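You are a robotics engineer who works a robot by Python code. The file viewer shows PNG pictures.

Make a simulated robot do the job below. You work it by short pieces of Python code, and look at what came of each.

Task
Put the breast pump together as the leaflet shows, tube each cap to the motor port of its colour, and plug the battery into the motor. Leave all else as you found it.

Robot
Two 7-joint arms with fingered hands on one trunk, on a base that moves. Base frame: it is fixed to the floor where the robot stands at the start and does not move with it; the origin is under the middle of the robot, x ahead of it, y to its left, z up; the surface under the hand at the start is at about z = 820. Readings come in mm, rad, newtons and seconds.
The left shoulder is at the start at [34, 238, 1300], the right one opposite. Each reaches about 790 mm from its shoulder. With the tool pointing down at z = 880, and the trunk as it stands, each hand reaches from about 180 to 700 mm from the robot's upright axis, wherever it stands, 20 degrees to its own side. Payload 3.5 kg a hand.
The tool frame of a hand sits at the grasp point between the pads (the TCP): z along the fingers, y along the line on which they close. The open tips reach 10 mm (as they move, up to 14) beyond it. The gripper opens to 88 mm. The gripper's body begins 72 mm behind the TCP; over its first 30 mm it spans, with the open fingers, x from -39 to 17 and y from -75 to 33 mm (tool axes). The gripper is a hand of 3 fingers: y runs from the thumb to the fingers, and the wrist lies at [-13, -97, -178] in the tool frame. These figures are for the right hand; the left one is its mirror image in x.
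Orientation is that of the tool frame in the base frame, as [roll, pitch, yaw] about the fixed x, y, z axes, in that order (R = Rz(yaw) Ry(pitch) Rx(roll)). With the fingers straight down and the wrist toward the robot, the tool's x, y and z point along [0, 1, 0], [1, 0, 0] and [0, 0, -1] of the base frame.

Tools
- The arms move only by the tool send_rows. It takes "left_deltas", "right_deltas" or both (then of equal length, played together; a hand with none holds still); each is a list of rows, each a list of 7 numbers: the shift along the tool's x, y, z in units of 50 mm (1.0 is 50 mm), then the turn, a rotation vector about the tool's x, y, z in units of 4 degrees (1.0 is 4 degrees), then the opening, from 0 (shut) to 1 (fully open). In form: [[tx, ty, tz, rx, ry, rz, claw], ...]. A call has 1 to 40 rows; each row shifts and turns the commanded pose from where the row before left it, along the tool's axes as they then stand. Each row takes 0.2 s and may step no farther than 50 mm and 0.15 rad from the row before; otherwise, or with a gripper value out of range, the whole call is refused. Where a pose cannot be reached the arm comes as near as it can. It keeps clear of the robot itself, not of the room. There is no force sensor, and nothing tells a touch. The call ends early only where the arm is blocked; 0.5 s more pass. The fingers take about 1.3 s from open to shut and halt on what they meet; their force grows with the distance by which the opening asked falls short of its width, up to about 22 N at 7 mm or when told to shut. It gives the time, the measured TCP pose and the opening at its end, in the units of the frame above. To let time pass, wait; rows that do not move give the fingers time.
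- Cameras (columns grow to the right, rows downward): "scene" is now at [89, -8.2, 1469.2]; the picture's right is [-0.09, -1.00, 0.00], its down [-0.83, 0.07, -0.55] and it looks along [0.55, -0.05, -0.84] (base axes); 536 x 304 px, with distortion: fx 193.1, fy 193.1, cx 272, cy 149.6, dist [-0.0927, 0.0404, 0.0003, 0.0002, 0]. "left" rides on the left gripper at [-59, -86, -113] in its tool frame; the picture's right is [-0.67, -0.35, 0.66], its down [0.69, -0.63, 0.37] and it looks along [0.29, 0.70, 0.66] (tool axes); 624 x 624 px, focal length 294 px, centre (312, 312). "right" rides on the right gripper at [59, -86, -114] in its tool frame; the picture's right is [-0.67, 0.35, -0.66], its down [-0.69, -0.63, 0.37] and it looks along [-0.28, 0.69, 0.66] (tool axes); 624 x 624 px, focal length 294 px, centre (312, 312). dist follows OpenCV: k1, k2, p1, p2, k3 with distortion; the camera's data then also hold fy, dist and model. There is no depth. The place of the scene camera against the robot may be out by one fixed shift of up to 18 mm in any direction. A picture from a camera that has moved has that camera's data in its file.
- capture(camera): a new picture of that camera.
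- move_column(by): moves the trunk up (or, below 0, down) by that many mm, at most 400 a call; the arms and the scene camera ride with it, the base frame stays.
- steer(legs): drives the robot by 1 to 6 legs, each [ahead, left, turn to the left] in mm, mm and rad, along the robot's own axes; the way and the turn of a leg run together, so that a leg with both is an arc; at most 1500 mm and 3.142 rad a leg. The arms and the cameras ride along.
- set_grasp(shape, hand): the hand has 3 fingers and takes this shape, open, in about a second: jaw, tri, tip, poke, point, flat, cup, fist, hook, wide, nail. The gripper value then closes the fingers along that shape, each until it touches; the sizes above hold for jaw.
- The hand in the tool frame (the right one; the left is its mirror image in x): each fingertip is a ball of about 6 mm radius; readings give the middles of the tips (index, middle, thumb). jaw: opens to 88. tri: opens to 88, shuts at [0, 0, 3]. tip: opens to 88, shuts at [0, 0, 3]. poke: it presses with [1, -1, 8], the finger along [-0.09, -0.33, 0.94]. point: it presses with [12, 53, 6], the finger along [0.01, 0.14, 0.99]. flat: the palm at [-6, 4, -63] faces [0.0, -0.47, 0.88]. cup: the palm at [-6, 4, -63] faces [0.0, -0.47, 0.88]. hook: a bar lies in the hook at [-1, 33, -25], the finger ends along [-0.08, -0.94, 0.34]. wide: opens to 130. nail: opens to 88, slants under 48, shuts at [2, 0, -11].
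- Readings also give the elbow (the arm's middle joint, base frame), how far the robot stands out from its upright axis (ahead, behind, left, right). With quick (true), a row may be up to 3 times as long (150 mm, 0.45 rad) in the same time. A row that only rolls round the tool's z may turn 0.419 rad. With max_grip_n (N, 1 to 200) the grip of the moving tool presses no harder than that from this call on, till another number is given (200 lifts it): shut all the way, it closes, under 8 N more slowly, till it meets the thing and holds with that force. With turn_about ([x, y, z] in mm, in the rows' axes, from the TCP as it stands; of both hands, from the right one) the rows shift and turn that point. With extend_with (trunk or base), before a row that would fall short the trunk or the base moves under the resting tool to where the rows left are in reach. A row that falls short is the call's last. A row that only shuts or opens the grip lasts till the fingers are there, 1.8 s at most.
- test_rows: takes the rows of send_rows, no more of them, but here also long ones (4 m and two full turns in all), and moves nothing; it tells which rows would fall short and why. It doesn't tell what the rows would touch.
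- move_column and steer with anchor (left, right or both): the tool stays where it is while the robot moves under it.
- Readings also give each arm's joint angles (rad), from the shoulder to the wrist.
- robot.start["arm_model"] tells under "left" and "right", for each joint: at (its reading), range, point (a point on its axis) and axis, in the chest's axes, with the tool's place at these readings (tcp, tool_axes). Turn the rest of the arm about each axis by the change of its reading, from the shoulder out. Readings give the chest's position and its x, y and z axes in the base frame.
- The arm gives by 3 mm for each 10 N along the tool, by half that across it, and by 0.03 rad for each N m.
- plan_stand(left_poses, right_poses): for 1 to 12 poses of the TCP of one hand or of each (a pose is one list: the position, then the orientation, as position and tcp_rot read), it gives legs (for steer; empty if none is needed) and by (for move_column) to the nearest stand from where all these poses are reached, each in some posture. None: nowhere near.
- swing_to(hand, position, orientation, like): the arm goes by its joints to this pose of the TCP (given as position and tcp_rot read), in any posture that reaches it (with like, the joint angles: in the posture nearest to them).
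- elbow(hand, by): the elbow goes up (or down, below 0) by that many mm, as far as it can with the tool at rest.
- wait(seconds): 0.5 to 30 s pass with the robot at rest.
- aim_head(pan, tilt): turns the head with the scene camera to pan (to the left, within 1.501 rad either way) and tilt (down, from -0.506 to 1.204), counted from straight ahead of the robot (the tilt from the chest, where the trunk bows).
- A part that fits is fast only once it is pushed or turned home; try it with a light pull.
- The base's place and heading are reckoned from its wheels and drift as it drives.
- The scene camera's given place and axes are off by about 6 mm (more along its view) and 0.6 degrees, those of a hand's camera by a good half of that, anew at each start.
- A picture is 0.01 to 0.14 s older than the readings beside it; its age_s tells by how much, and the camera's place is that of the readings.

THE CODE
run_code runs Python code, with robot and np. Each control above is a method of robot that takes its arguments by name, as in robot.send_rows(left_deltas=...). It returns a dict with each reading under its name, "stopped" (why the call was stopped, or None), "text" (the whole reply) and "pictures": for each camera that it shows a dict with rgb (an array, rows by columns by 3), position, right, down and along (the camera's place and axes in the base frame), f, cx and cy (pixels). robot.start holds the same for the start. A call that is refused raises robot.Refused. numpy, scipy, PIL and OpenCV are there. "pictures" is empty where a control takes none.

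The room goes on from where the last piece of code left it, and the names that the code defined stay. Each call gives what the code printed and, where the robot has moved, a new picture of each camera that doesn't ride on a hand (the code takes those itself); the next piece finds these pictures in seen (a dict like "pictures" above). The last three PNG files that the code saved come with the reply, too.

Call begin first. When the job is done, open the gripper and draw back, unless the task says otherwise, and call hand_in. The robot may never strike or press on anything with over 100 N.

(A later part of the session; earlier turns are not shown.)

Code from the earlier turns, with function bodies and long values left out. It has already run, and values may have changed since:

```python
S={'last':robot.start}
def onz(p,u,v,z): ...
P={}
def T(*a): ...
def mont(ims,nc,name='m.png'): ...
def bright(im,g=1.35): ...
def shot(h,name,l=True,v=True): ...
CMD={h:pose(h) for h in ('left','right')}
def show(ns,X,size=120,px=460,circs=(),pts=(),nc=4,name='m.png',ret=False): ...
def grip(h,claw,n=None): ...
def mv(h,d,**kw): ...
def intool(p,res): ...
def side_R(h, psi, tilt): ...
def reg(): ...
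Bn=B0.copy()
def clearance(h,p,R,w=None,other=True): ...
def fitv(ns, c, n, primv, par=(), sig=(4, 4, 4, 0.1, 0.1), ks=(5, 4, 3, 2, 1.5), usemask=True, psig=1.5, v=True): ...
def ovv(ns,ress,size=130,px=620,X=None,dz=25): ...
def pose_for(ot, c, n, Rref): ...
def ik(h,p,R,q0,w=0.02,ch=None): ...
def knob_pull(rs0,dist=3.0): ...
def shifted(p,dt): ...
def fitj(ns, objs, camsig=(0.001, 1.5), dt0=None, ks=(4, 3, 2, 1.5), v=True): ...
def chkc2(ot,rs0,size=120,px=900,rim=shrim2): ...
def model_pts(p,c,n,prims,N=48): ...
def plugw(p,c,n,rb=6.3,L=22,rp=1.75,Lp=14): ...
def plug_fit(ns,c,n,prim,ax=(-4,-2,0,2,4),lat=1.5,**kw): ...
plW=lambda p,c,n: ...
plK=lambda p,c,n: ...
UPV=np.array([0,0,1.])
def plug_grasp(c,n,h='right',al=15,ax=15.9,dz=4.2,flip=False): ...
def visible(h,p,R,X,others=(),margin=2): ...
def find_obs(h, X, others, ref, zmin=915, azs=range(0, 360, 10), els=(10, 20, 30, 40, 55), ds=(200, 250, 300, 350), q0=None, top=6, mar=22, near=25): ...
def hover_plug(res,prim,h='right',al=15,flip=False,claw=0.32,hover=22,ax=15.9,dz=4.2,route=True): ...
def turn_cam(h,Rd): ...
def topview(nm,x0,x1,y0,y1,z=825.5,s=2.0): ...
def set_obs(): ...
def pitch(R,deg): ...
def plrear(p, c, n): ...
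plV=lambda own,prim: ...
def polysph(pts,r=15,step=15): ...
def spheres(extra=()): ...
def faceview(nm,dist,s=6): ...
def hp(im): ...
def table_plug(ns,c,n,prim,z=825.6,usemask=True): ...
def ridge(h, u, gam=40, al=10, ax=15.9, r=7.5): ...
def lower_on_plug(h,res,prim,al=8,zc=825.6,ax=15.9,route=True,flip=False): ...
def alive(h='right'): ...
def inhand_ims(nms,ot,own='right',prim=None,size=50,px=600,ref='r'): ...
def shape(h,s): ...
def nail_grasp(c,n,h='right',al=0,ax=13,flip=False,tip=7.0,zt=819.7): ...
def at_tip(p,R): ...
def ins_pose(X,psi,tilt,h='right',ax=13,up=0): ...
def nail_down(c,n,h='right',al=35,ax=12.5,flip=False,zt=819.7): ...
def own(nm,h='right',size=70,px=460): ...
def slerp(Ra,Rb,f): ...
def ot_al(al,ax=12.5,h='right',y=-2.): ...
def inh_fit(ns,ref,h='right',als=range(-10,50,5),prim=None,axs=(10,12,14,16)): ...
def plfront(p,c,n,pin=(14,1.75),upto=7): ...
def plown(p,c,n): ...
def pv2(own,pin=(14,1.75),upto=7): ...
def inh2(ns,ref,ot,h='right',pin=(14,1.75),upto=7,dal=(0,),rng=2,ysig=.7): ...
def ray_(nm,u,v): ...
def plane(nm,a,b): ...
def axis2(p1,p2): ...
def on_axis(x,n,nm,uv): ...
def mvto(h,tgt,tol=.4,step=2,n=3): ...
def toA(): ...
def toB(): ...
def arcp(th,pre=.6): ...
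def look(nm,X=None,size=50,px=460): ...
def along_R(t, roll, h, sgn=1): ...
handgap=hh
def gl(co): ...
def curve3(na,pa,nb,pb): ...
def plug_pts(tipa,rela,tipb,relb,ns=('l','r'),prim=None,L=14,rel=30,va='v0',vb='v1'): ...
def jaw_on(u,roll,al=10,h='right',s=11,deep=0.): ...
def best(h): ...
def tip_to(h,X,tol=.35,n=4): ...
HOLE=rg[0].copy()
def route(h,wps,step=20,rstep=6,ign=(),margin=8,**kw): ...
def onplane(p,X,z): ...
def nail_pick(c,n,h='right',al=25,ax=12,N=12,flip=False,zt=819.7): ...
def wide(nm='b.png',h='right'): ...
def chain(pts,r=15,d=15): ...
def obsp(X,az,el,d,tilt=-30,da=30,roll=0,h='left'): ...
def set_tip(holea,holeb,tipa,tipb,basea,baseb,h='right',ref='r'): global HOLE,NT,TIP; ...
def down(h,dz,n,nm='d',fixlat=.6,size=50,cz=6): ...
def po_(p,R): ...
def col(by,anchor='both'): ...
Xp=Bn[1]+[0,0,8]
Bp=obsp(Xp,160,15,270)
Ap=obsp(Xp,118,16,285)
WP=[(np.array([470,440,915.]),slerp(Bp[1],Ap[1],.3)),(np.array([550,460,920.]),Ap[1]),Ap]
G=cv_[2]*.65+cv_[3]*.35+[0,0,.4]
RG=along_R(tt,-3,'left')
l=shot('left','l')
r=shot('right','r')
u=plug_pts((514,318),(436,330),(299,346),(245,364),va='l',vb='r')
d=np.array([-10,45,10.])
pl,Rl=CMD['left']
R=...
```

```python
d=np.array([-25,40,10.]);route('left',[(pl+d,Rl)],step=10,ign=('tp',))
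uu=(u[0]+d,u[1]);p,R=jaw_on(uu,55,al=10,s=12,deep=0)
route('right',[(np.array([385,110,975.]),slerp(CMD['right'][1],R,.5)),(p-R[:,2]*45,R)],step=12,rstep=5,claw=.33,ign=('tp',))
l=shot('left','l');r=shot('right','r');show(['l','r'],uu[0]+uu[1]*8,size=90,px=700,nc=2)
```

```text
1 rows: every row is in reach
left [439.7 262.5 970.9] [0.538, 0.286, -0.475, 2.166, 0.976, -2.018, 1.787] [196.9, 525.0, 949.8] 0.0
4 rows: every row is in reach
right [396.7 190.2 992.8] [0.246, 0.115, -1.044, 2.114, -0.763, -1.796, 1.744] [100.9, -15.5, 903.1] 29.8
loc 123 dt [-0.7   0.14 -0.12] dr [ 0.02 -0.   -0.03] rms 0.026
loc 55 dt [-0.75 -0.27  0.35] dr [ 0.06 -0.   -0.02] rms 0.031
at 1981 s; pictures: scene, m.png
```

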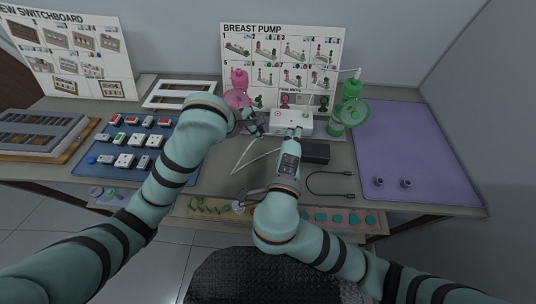

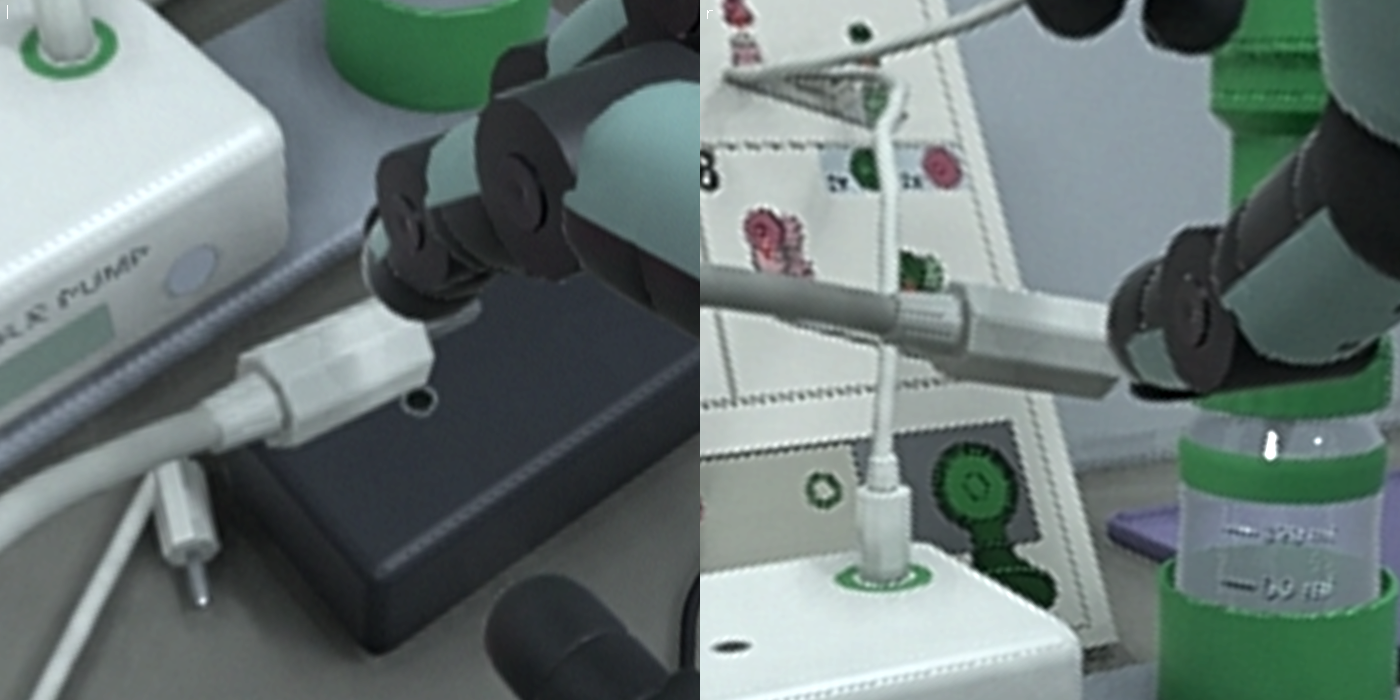

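```python
a=T('v0',408,338,'v1',408,351);b=T('v0',208,425,'v1',195,313);n=b[0]-a[0];print(a,b,np.linalg.norm(n));n/=np.linalg.norm(n)
plbody=lambda p,c,n:[('s',4,21,6.15,10),('c',22,6.15,[(-70,70)]),('s',24,29.5,3.3,4),('c',30.3,3.0,[(-60,60)])]
u=fitv(['l','r'],b[0]-30.3*n,n,plbody,sig=(1,1,1,.05,.05),ks=(2,1.5,1.2),usemask=False);ims=ovv(['l','r'],u,size=60,px=460,dz=12)
p,R=jaw_on(u,55,al=10,s=12,deep=-.2)
route('right',[(p-R[:,2]*20,R),(p,R)],step=6,rstep=4,ign=('tp',))
for i in range(2):
    t,_=best('right');mv('right',p-t,step=1.5,q=True)
l=shot('left','l');r=shot('right','r');print(intool(r,u),S['last']['right_fingertips'])
mont(ims+ovv(['l','r'],(u[0],u[1],lambda p:plW(p,u[0],u[1])),size=60,px=460,dz=8),4)
```

```text
(array([429.65, 171.22, 962.81]), array([0.14, 0.14])) (array([433.48, 200.75, 969.49]), array([0.37, 0.37])) 30.51551334086336
fitv c [430.1 172.3 962.7] n [0.11 0.97 0.22] par [] med 0.3 111
2 rows: every row is in reach
right [430.5 187.7 967.3] [0.29, 0.147, -0.988, 2.0, -0.733, -1.731, 1.82] [118.6, -25.7, 907.2] 29.8
loc 123 dt [-0.76  0.04 -0.19] dr [ 0.03 -0.   -0.04] rms 0.026
loc 54 dt [-0.29 -0.46 -0.01] dr [-0.02  0.    0.02] rms 0.03
(array([-14.06,   0.11,   5.64]), array([ 0.98, -0.  , -0.18])) [[5.1, 22.1, 3.3], [-8.6, 20.9, 2.9], [0.5, -21.3, 2.5]]
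at 1985 s; pictures: scene, m.png
```

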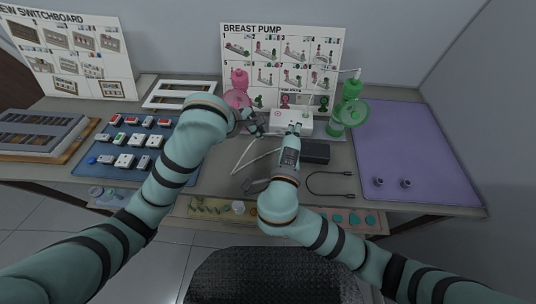

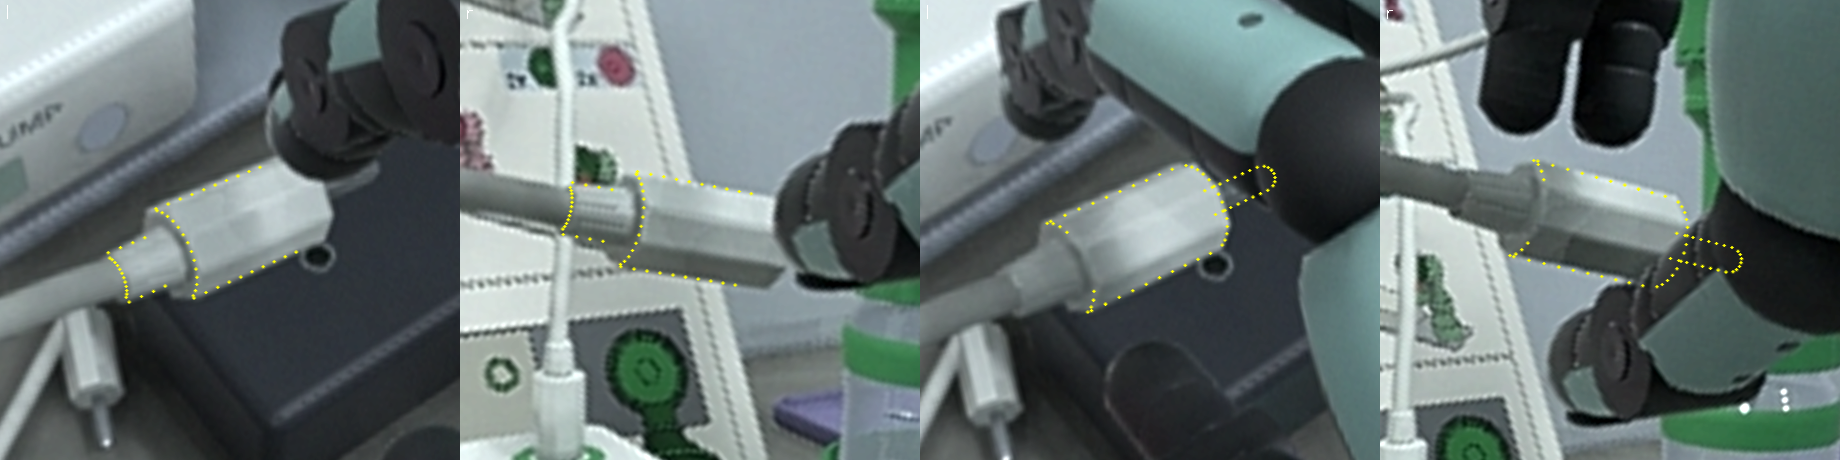

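```python
grip('right',0,10);grip('right',0,10)
l=shot('left','l');r=shot('right','j0')
u=fitv(['l','j0'],u[0],u[1],lambda p,c,n:plown(p,c,n),sig=(1.5,1.5,1.5,.06,.06),ks=(3,2,1.5),usemask=False);ot=intool(r,u);print(ot)
ims=ovv(['l','j0'],u,size=60,px=460,dz=8)
grip('left',.4,12);Rl=CMD['left'][1]
route('left',[(CMD['left'][0]-Rl[:,2]*35+[-5,10,0],Rl)],step=10,margin=0,ign=('tp',))
shot('right','j1',l=False);mont(ims+[own('j0'),own('j1')],4);print(S['last']['right_fingertips'])
```

```text
grip right 9.0 [[4.2, 8.9, 3.2], [-8.7, 8.8, 3.4], [0.6, -12.0, 2.3]] None
grip right 9.0 [[4.2, 8.9, 3.2], [-8.7, 8.8, 3.4], [0.6, -12.0, 2.3]] None
loc 123 dt [-0.7  -0.   -0.19] dr [ 0.02 -0.   -0.04] rms 0.027
loc 54 dt [-0.29 -0.48  0.04] dr [-0.02  0.    0.02] rms 0.033
fitv c [428.5 172.4 962.8] n [0.16 0.96 0.21] par [] med 0.26 97
(array([-14.32,  -0.64,   4.25]), array([ 0.99,  0.02, -0.13]))
grip left 33.2 [[-4.3, 22.8, 4.5], [9.4, 23.7, 3.2], [0.0, -24.0, 3.0]] None
1 rows: every row is in reach
left [ 434.3  288.3 1001.5] [0.565, 0.314, -0.384, 2.241, 1.148, -2.173, 1.859] [208.0, 534.7, 956.8] 33.2
[[4.2, 8.9, 3.2], [-8.7, 8.8, 3.4], [0.6, -12.0, 2.3]]
at 1992 s; pictures: scene, m.png
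```

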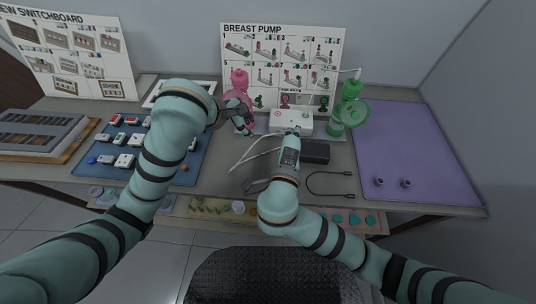

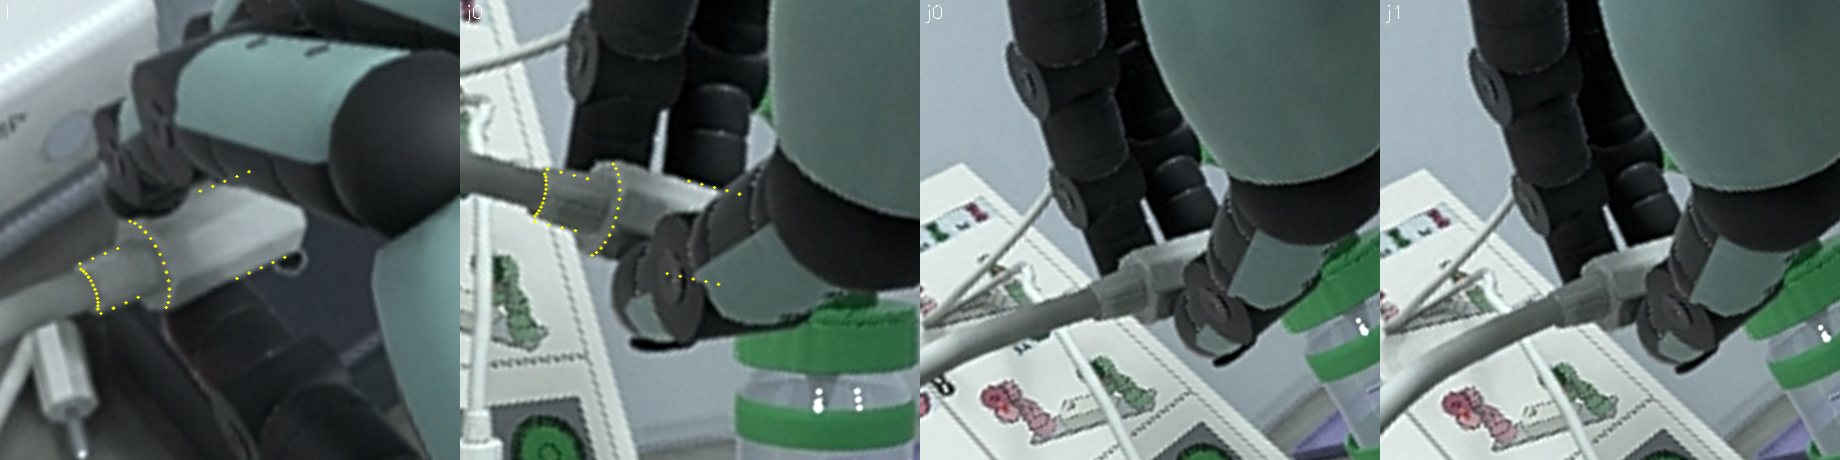

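```python
otJ=(np.array([-14.3,-1.5,4.8]),np.array([.988,0,-.155]))
route('left',[(np.array([430,390,1000.]),slerp(CMD['left'][1],Bp[1],.5)),(np.array([480,470,950.]),slerp(Bp[1],Ap[1],.3)),WP[1],Ap],step=25,claw=.15,ign=('tp',),margin=5)
Ra=CMD['right'][1];Rf=pose_for(otJ,Bn[1],UPV,side_R('right',35,10))[1]
ims=[own('j1')]
for i,w in enumerate([(np.array([480,200,960.]),slerp(Ra,Rf,.5)),(np.array([550,208,945.]),Rf),pose_for(otJ,Bn[1]+[0,0,21],UPV,Rf)]):
    route('right',[w],step=12,rstep=5,ign=('tg','tp'));shot('right','j%d'%(i+2),l=False);ims.append(own('j%d'%(i+2)));print(S['last']['right_fingertips']);alive()
shot('left','la');r=shot('right','r')
mont(ims,4,'a.png');show(['la'],Xp+[0,0,8],size=50,px=700,nc=1)
```

```text
4 rows: every row is in reach
left [611.  435.2 913.3] [0.883, 1.031, -1.075, 1.529, 0.684, -0.178, 0.707] [231.1, 684.7, 1108.5] 13.7
2 rows: every row is in reach
right [480.6 200.8 959.3] [0.267, 0.096, -0.799, 1.925, -0.686, -1.421, 2.3] [113.1, -14.6, 907.7] 8.9
[[5.8, 8.4, 3.4], [-8.7, 8.8, 3.4], [1.3, -11.9, 2.5]]
2 rows: every row is in reach
right [550.8 206.7 943.8] [0.337, 0.063, -0.623, 1.679, -0.7, -1.023, 2.873] [137.4, -5.7, 914.6] 8.4
[[5.8, 8.4, 3.4], [-8.7, 8.8, 3.4], [1.3, -11.9, 2.5]]
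1 rows: every row is in reach
right [600.1 211.1 917.1] [0.475, 0.045, -0.592, 1.41, -0.785, -0.923, 3.009] [173.9, 5.3, 932.8] 7.8
[[5.8, 8.4, 3.4], [-8.7, 8.8, 3.4], [0.8, -11.4, 2.9]]
loc 77 dt [-1.08 -0.02  0.41] dr [ 0.1  -0.02 -0.04] rms 0.031
loc 115 dt [0.58 0.54 0.53] dr [0.08 0.1  0.2 ] rms 0.033
at 2005 s; pictures: scene, a.png, m.png
```

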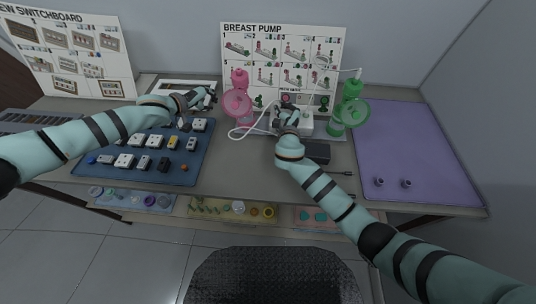

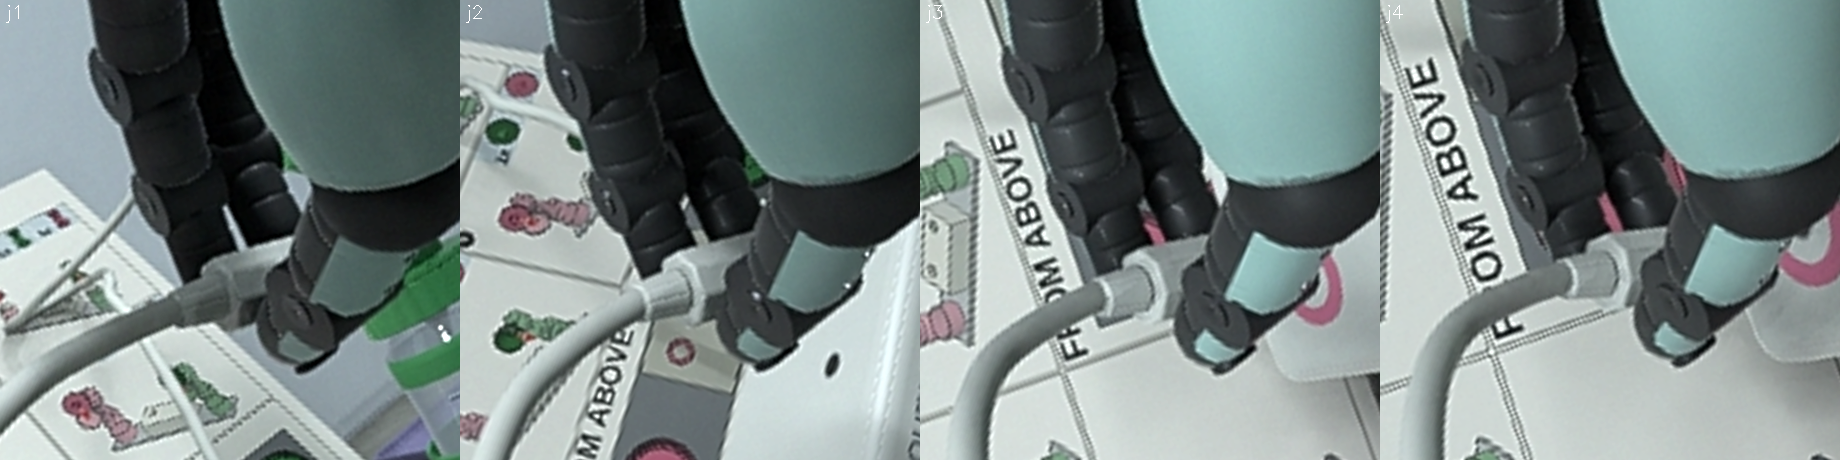

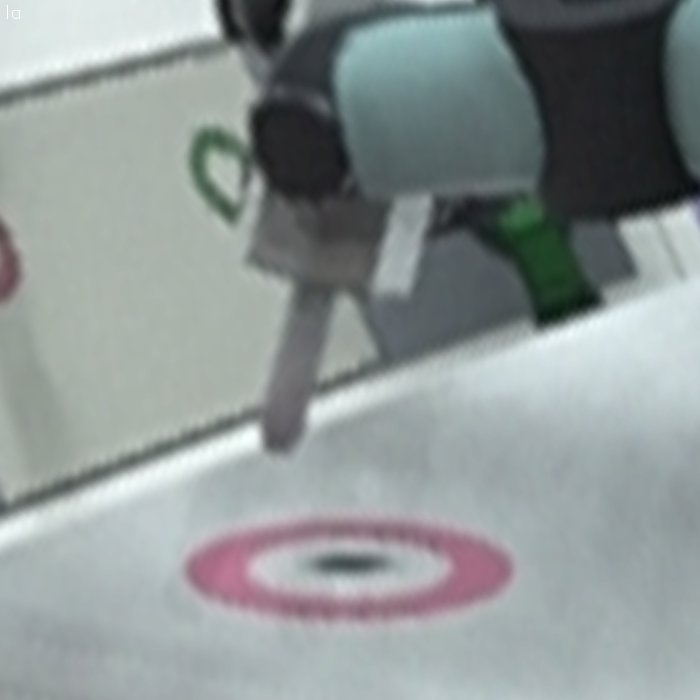

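```python
piv=np.array([-2,-1.5,3.]);nT=np.array([np.cos(np.radians(21)),0,-np.sin(np.radians(21))]);otJ=(piv-nT*12.3,nT)
Rf=pose_for(otJ,Bn[1],UPV,side_R('right',46,21))[1];w=pose_for(otJ,Bn[1]+[0,0,20],UPV,Rf)
print({k:round(v) for k,v in clearance('right',*pose_for(otJ,Bn[1],UPV,Rf),12).items()})
route('right',[w],step=4,rstep=4,ign=('tg','tp'));alive()
shot('left','la');r=shot('right','j5');print(S['last']['right_fingertips'])
mont([own('j4',px=600),own('j5',px=600)]+show(['la'],Xp+[0,0,8],size=50,px=600,ret=True),3)
```

```text
{'g': 74, 'p': 64, 'motor': -1, 'blue': 221, 'batt': 30, 'tg': 6, 'tp': 58, 'table': 58, 'wall': 519, 'leaf': 70, 'back': 238, 'other': 191}
1 rows: every row is in reach
right [600.6 212.6 917.4] [0.536, 0.194, -0.621, 1.536, -0.274, -0.93, 2.569] [199.8, -34.2, 941.1] 8.4
loc 76 dt [-1.06 -0.05  0.37] dr [ 0.1  -0.01 -0.04] rms 0.034
loc 127 dt [-0.23  0.61 -0.07] dr [ 0.12  0.11 -0.09] rms 0.033
[[4.4, 7.0, 3.0], [-9.8, 10.2, 2.7], [-0.4, -10.4, 2.5]]
at 2010 s; pictures: scene, m.png
```

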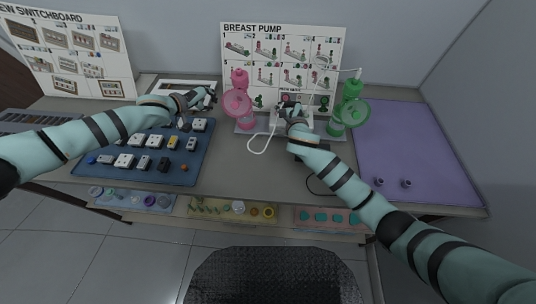

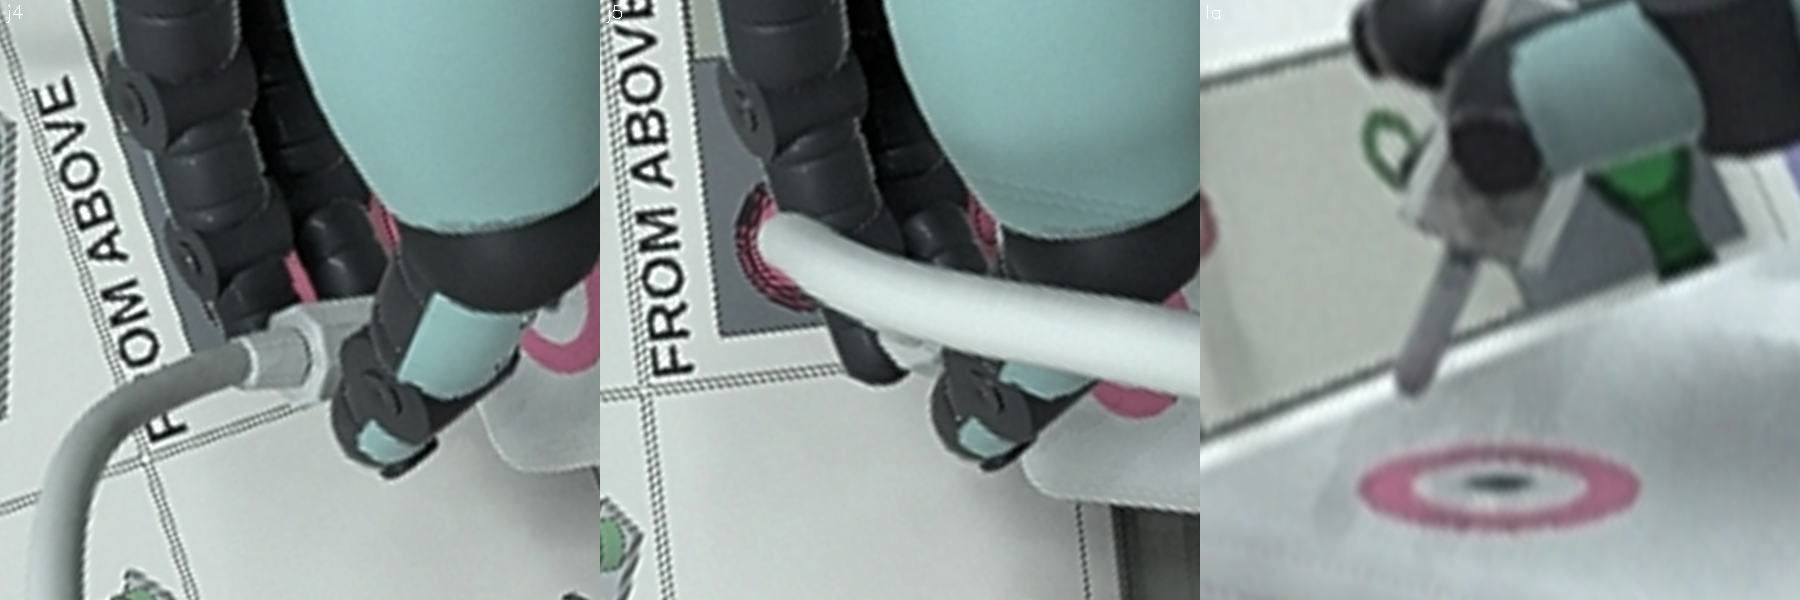

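```python
pc=CMD['right'][0]+CMD['right'][1]@piv
R2=side_R('right',22,33);w=(pc+[0,0,3]-R2@piv,R2)
route('right',[w],step=4,rstep=4,ign=('tg','tp'),margin=3);alive()
shot('left','la');r=shot('right','j6');print(S['last']['right_fingertips'])
mont([own('j5',px=600),own('j6',px=600)]+show(['la'],Xp+[0,0,8],size=50,px=600,ret=True),3)
```

```text
1 rows: every row is in reach
right [600.8 211.4 919.6] [0.618, -0.11, -0.511, 1.386, -0.339, -1.531, 2.737] [204.1, 57.0, 951.5] 0.0
Traceback (most recent call last):
  File "code348", line 3, in <module>
    route('right',[w],step=4,rstep=4,ign=('tg','tp'),margin=3);alive()
                                                               ~~~~~^^
  File "code210", line 7, in alive
    if S['last'][h+'_width']<3.5: raise RuntimeError('lost')
                                  ^^^^^^^^^^^^^^^^^^^^^^^^^^
RuntimeError: lost
at 2016 s; pictures: scene
```

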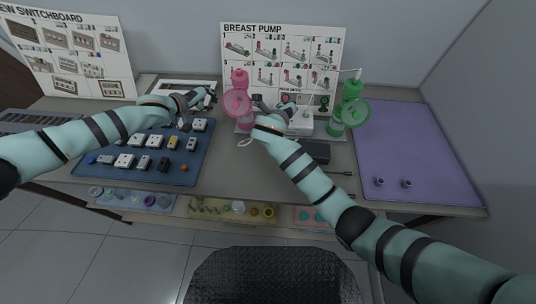

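```python
l=shot('left','l');r=shot('right','r');print(S['last']['right_fingertips'])
mont([bright(l['rgb'],1.3),bright(r['rgb'],1.3)],2,'a.png');show(['l','r'],[585,215,895],size=130,px=800,nc=2)
```

```text
loc 77 dt [-1.07 -0.06  0.37] dr [ 0.1  -0.02 -0.04] rms 0.031
loc 96 dt [-0.19  0.94  0.58] dr [ 0.04  0.01 -0.03] rms 0.033
[[4.9, 0.7, 2.7], [-9.3, 0.3, 4.1], [-1.4, -2.8, 3.2]]
at 2020 s; pictures: a.png, m.png
```

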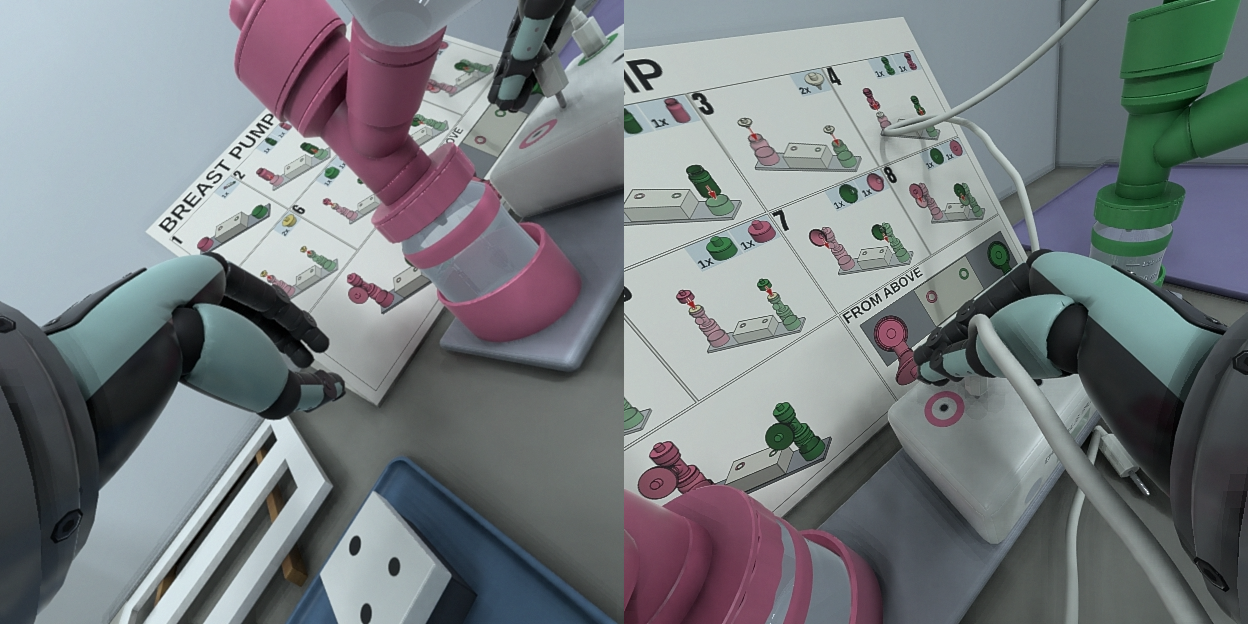

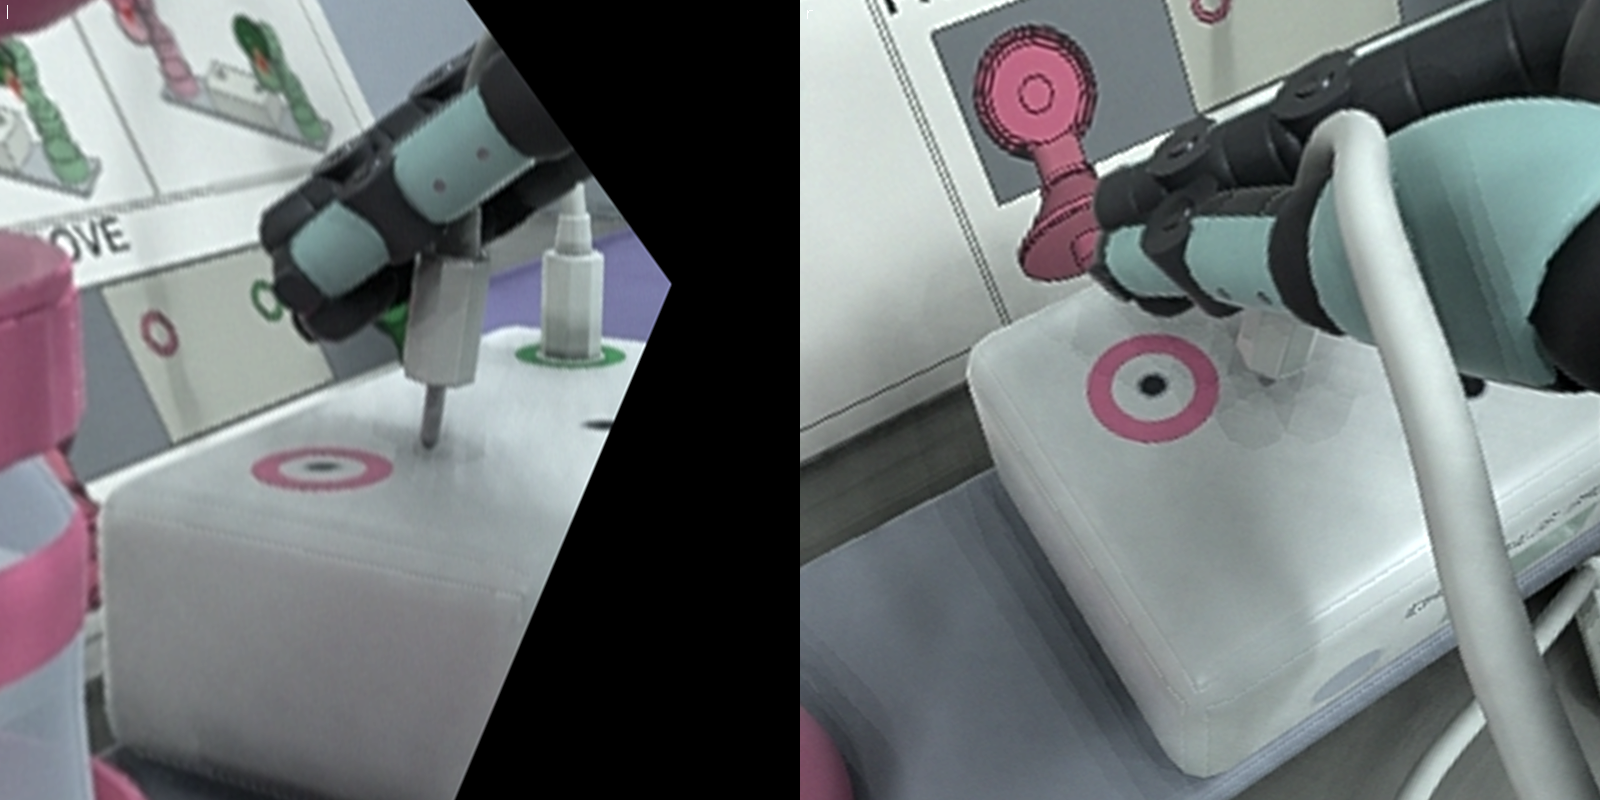

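```python
print(T('v0',428,445,'v1',466,382),onz(P['v0'],428,448,881.4),onz(P['v1'],466,383,882))
mv('right',[0,0,6],step=2,q=True)
l=shot('left','l');r=shot('right','r');show(['l','r'],[592,208,893],size=70,px=800,nc=2)
```

```text
(array([587.78, 198.01, 882.38]), array([0.14, 0.14])) [588.6 196.6 881.4] [587.65 197.93 882.  ]
loc 77 dt [-1.07 -0.11  0.39] dr [ 0.1  -0.02 -0.04] rms 0.03
loc 95 dt [ 0.48  0.46 -0.1 ] dr [0.13 0.08 0.07] rms 0.036
at 2025 s; pictures: scene, m.png
```

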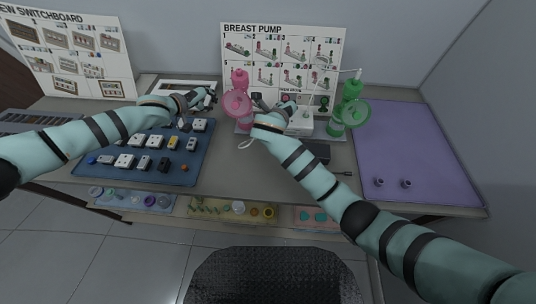

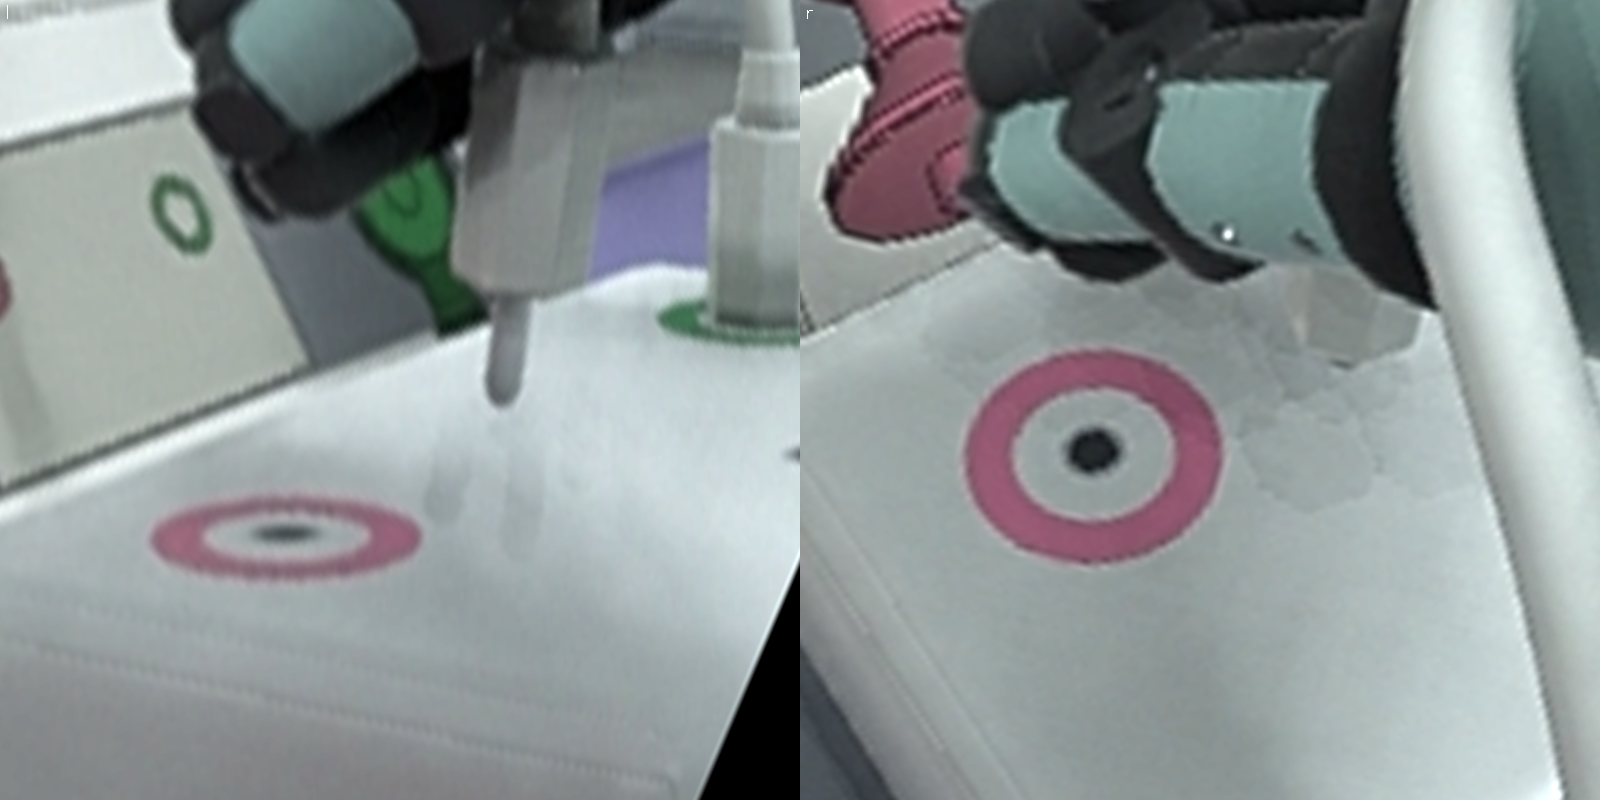

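```python
a=T('v0',503,390,'v1',546,358);print(a)
mv('right',np.r_[Bn[1][:2]-a[0][:2],-1.5],step=2,q=True)
l=shot('left','l');r=shot('right','r');show(['l','r'],Bn[1]+[0,0,8],size=50,px=800,nc=2,pts=[Bn[1]])
```

```text
(array([588.63, 193.89, 890.96]), array([0.03, 0.03]))
loc 72 dt [-1.1   0.01  0.42] dr [ 0.1  -0.01 -0.04] rms 0.033
loc 97 dt [0.29 0.66 0.43] dr [0.13 0.09 0.08] rms 0.039
at 2030 s; pictures: scene, m.png
```

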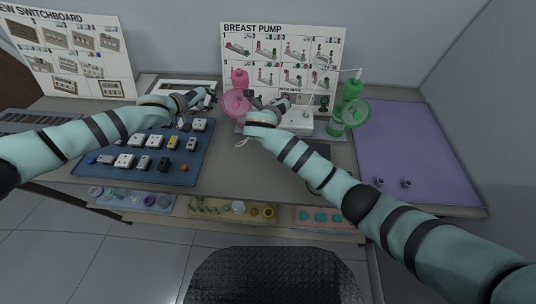

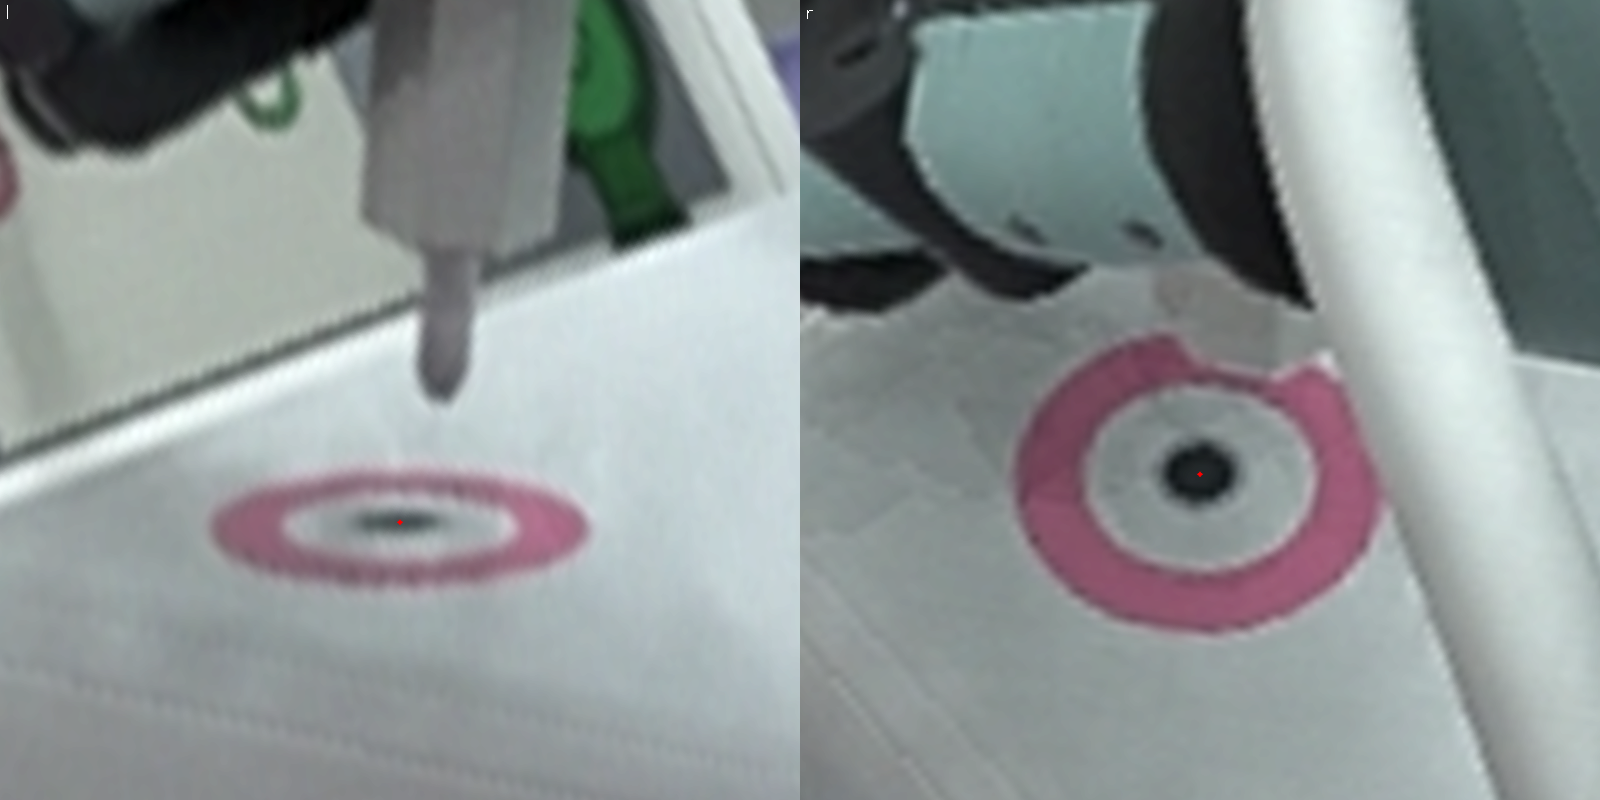

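```python
P['la']=P['l']
Bp2=obsp(Xp,152,14,300)
route('left',[WP[1],(np.array([490,450,925.]),slerp(Bp[1],Ap[1],.3)),Bp2],step=20,ign=('tp',))
shot('left','lb');r=shot('right','r');show(['la','lb'],Bn[1]+[0,0,8],size=44,px=800,nc=2,pts=[Bn[1]])
```

```text
3 rows: every row is in reach
left [469.1 412.9 907.2] [0.178, 0.56, -0.534, 2.189, 0.035, -1.307, 1.288] [86.9, 614.1, 941.0] 13.7
loc 39 dt [-1.49 -0.55 -0.01] dr [ 0.02 -0.04 -0.07] rms 0.044
loc 96 dt [0.26 0.67 0.46] dr [0.13 0.09 0.08] rms 0.036
at 2037 s; pictures: scene, m.png
```

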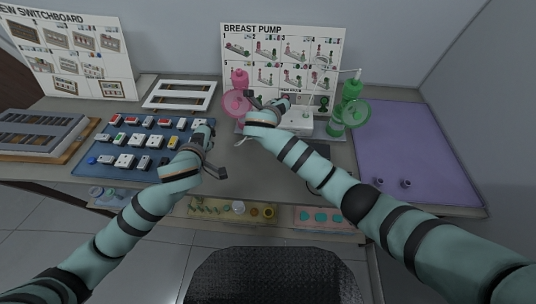

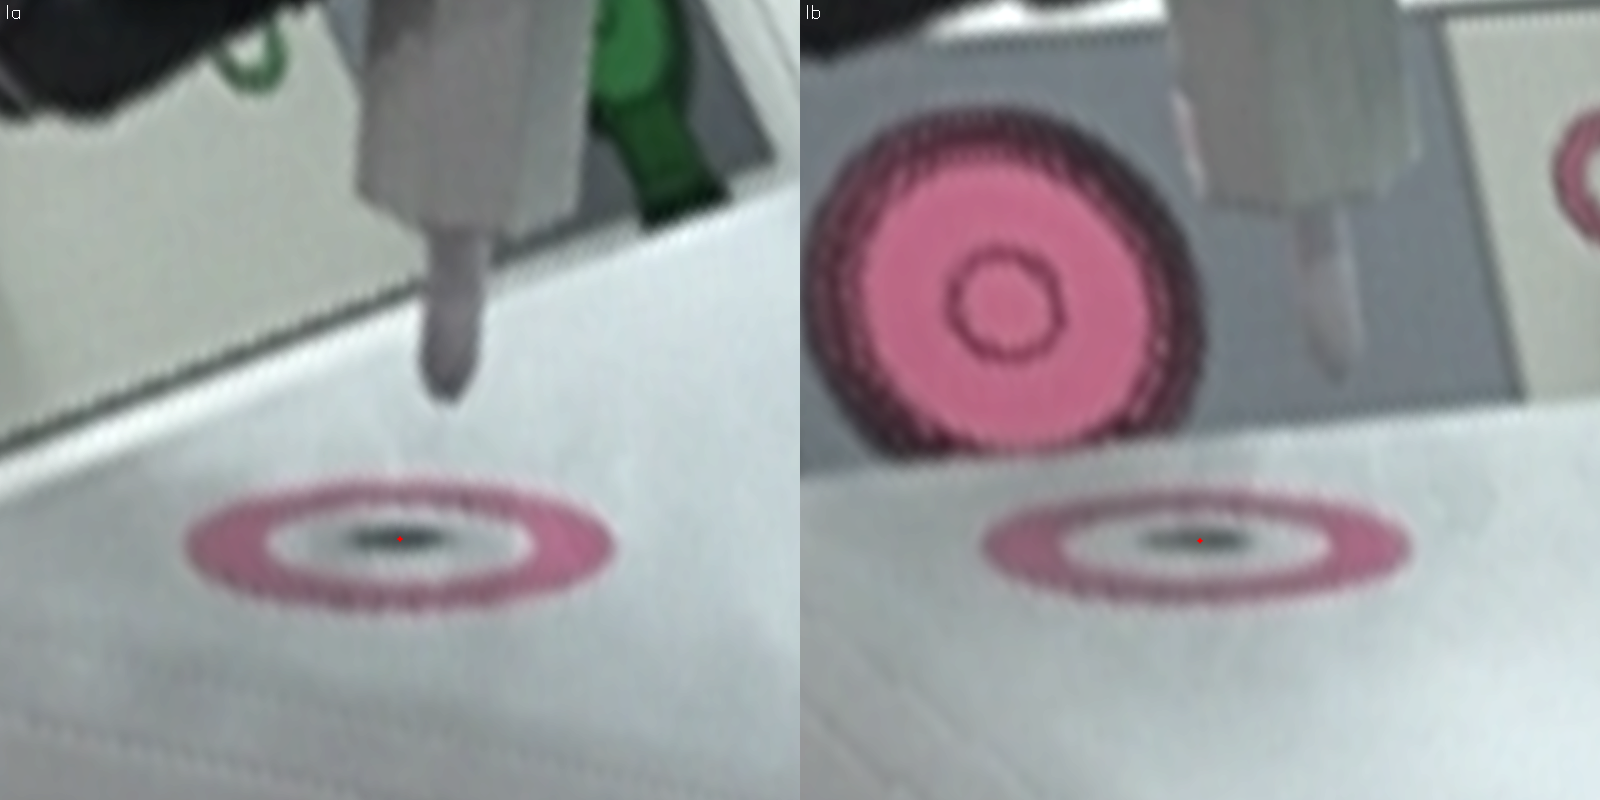

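```python
tp,n=set_tip((400,544),(397,545),(447,374),(535,354),(468,185),(508,172));HOLE[2]=881.3
```

```text
hole (array([599.78, 214.5 , 881.13]), array([0.01, 0.01])) tip (array([602.14, 204.79, 889.37]), array([1.1, 1.1])) base (array([599.01, 208.16, 901.02]), array([0.69, 0.69])) n [-0.25  0.27  0.93] tip-hole [ 2.36 -9.71  8.24]
TIP [-40.1   22.61   3.25] NT [ 0.71 -0.35 -0.61]
at 2037 s; pictures: none, as the robot has not moved
```

```python
P['r_a']=P['r']
tip_to('right',HOLE+[0,0,4.5],n=2)
shot('left','lb');r=shot('right','r');show(['lb','r'],Bn[1]+[0,0,6],size=44,px=800,nc=2,pts=[Bn[1]])
```

```text
tip err [-0.17 -0.32 -0.27] n [-0.25  0.27  0.93]
loc 38 dt [-1.56 -0.51  0.02] dr [ 0.01 -0.04 -0.07] rms 0.043
loc 96 dt [-1.18  0.04  0.55] dr [ 0.1  -0.03  0.07] rms 0.035
at 2042 s; pictures: scene, m.png
```

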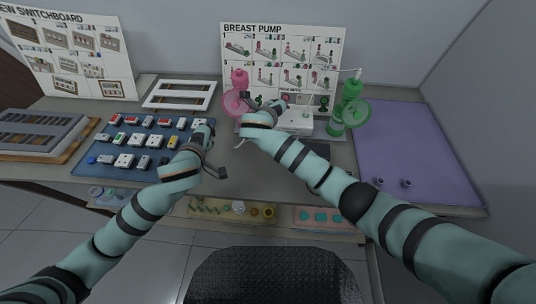

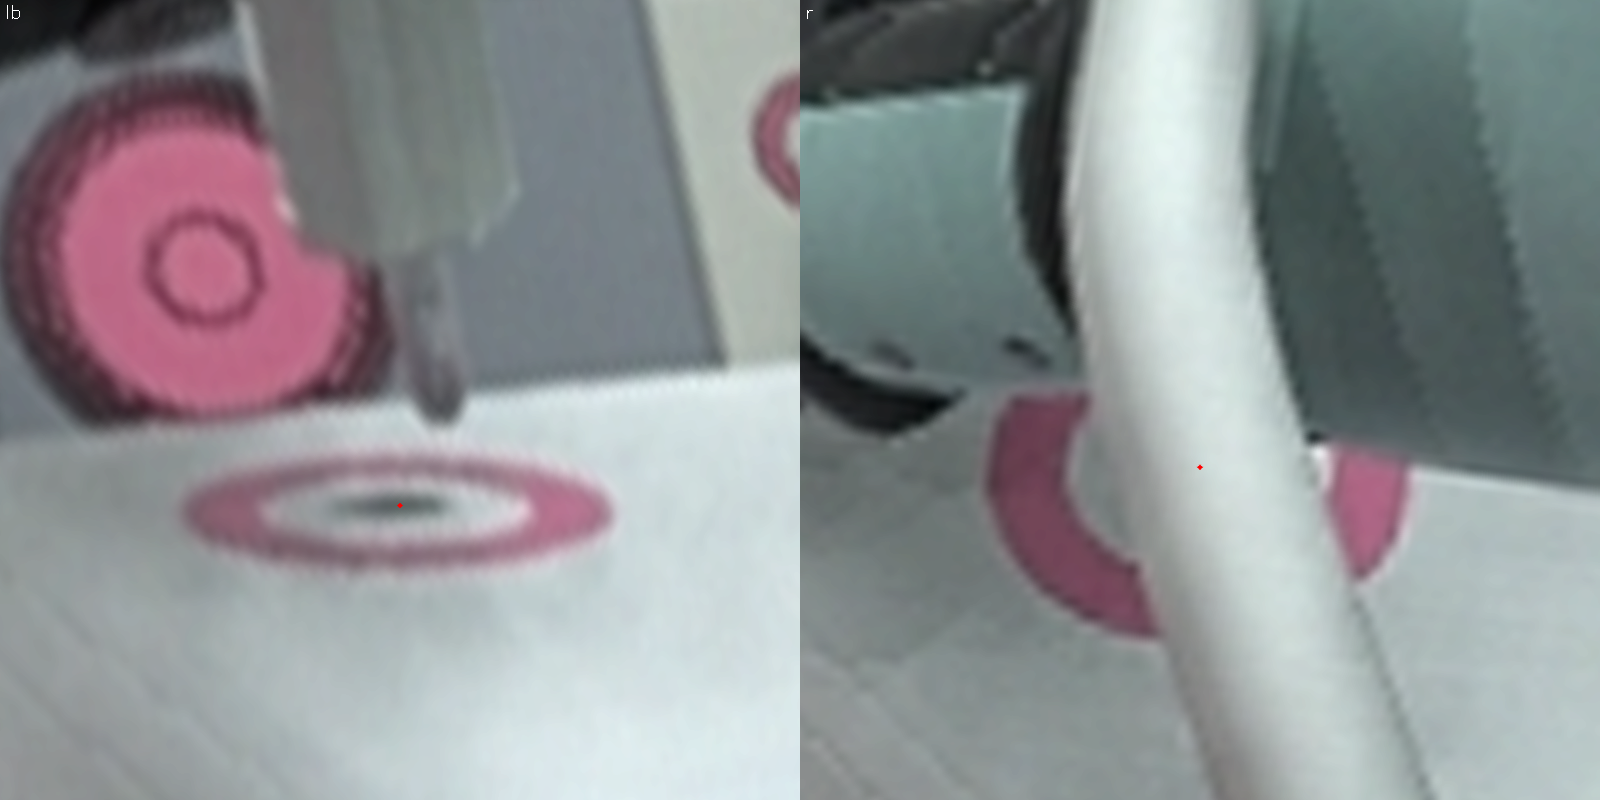

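```python
ims=[]
def lk(nm,size=36,cz=5,px=460):
    shot('left',nm,v=False);return show([nm],HOLE+[0,0,cz],size=size,px=px,ret=True,pts=[HOLE])
mv('right',[1.2,2.2,-2],step=1,q=True);ims+=lk('k0')
for i in range(3):
    mv('right',[0,0,-1.5],step=1,q=True);ims+=lk('k%d'%(i+1))
mont(ims,4)
```

```text
at 2048 s; pictures: scene, m.png
```

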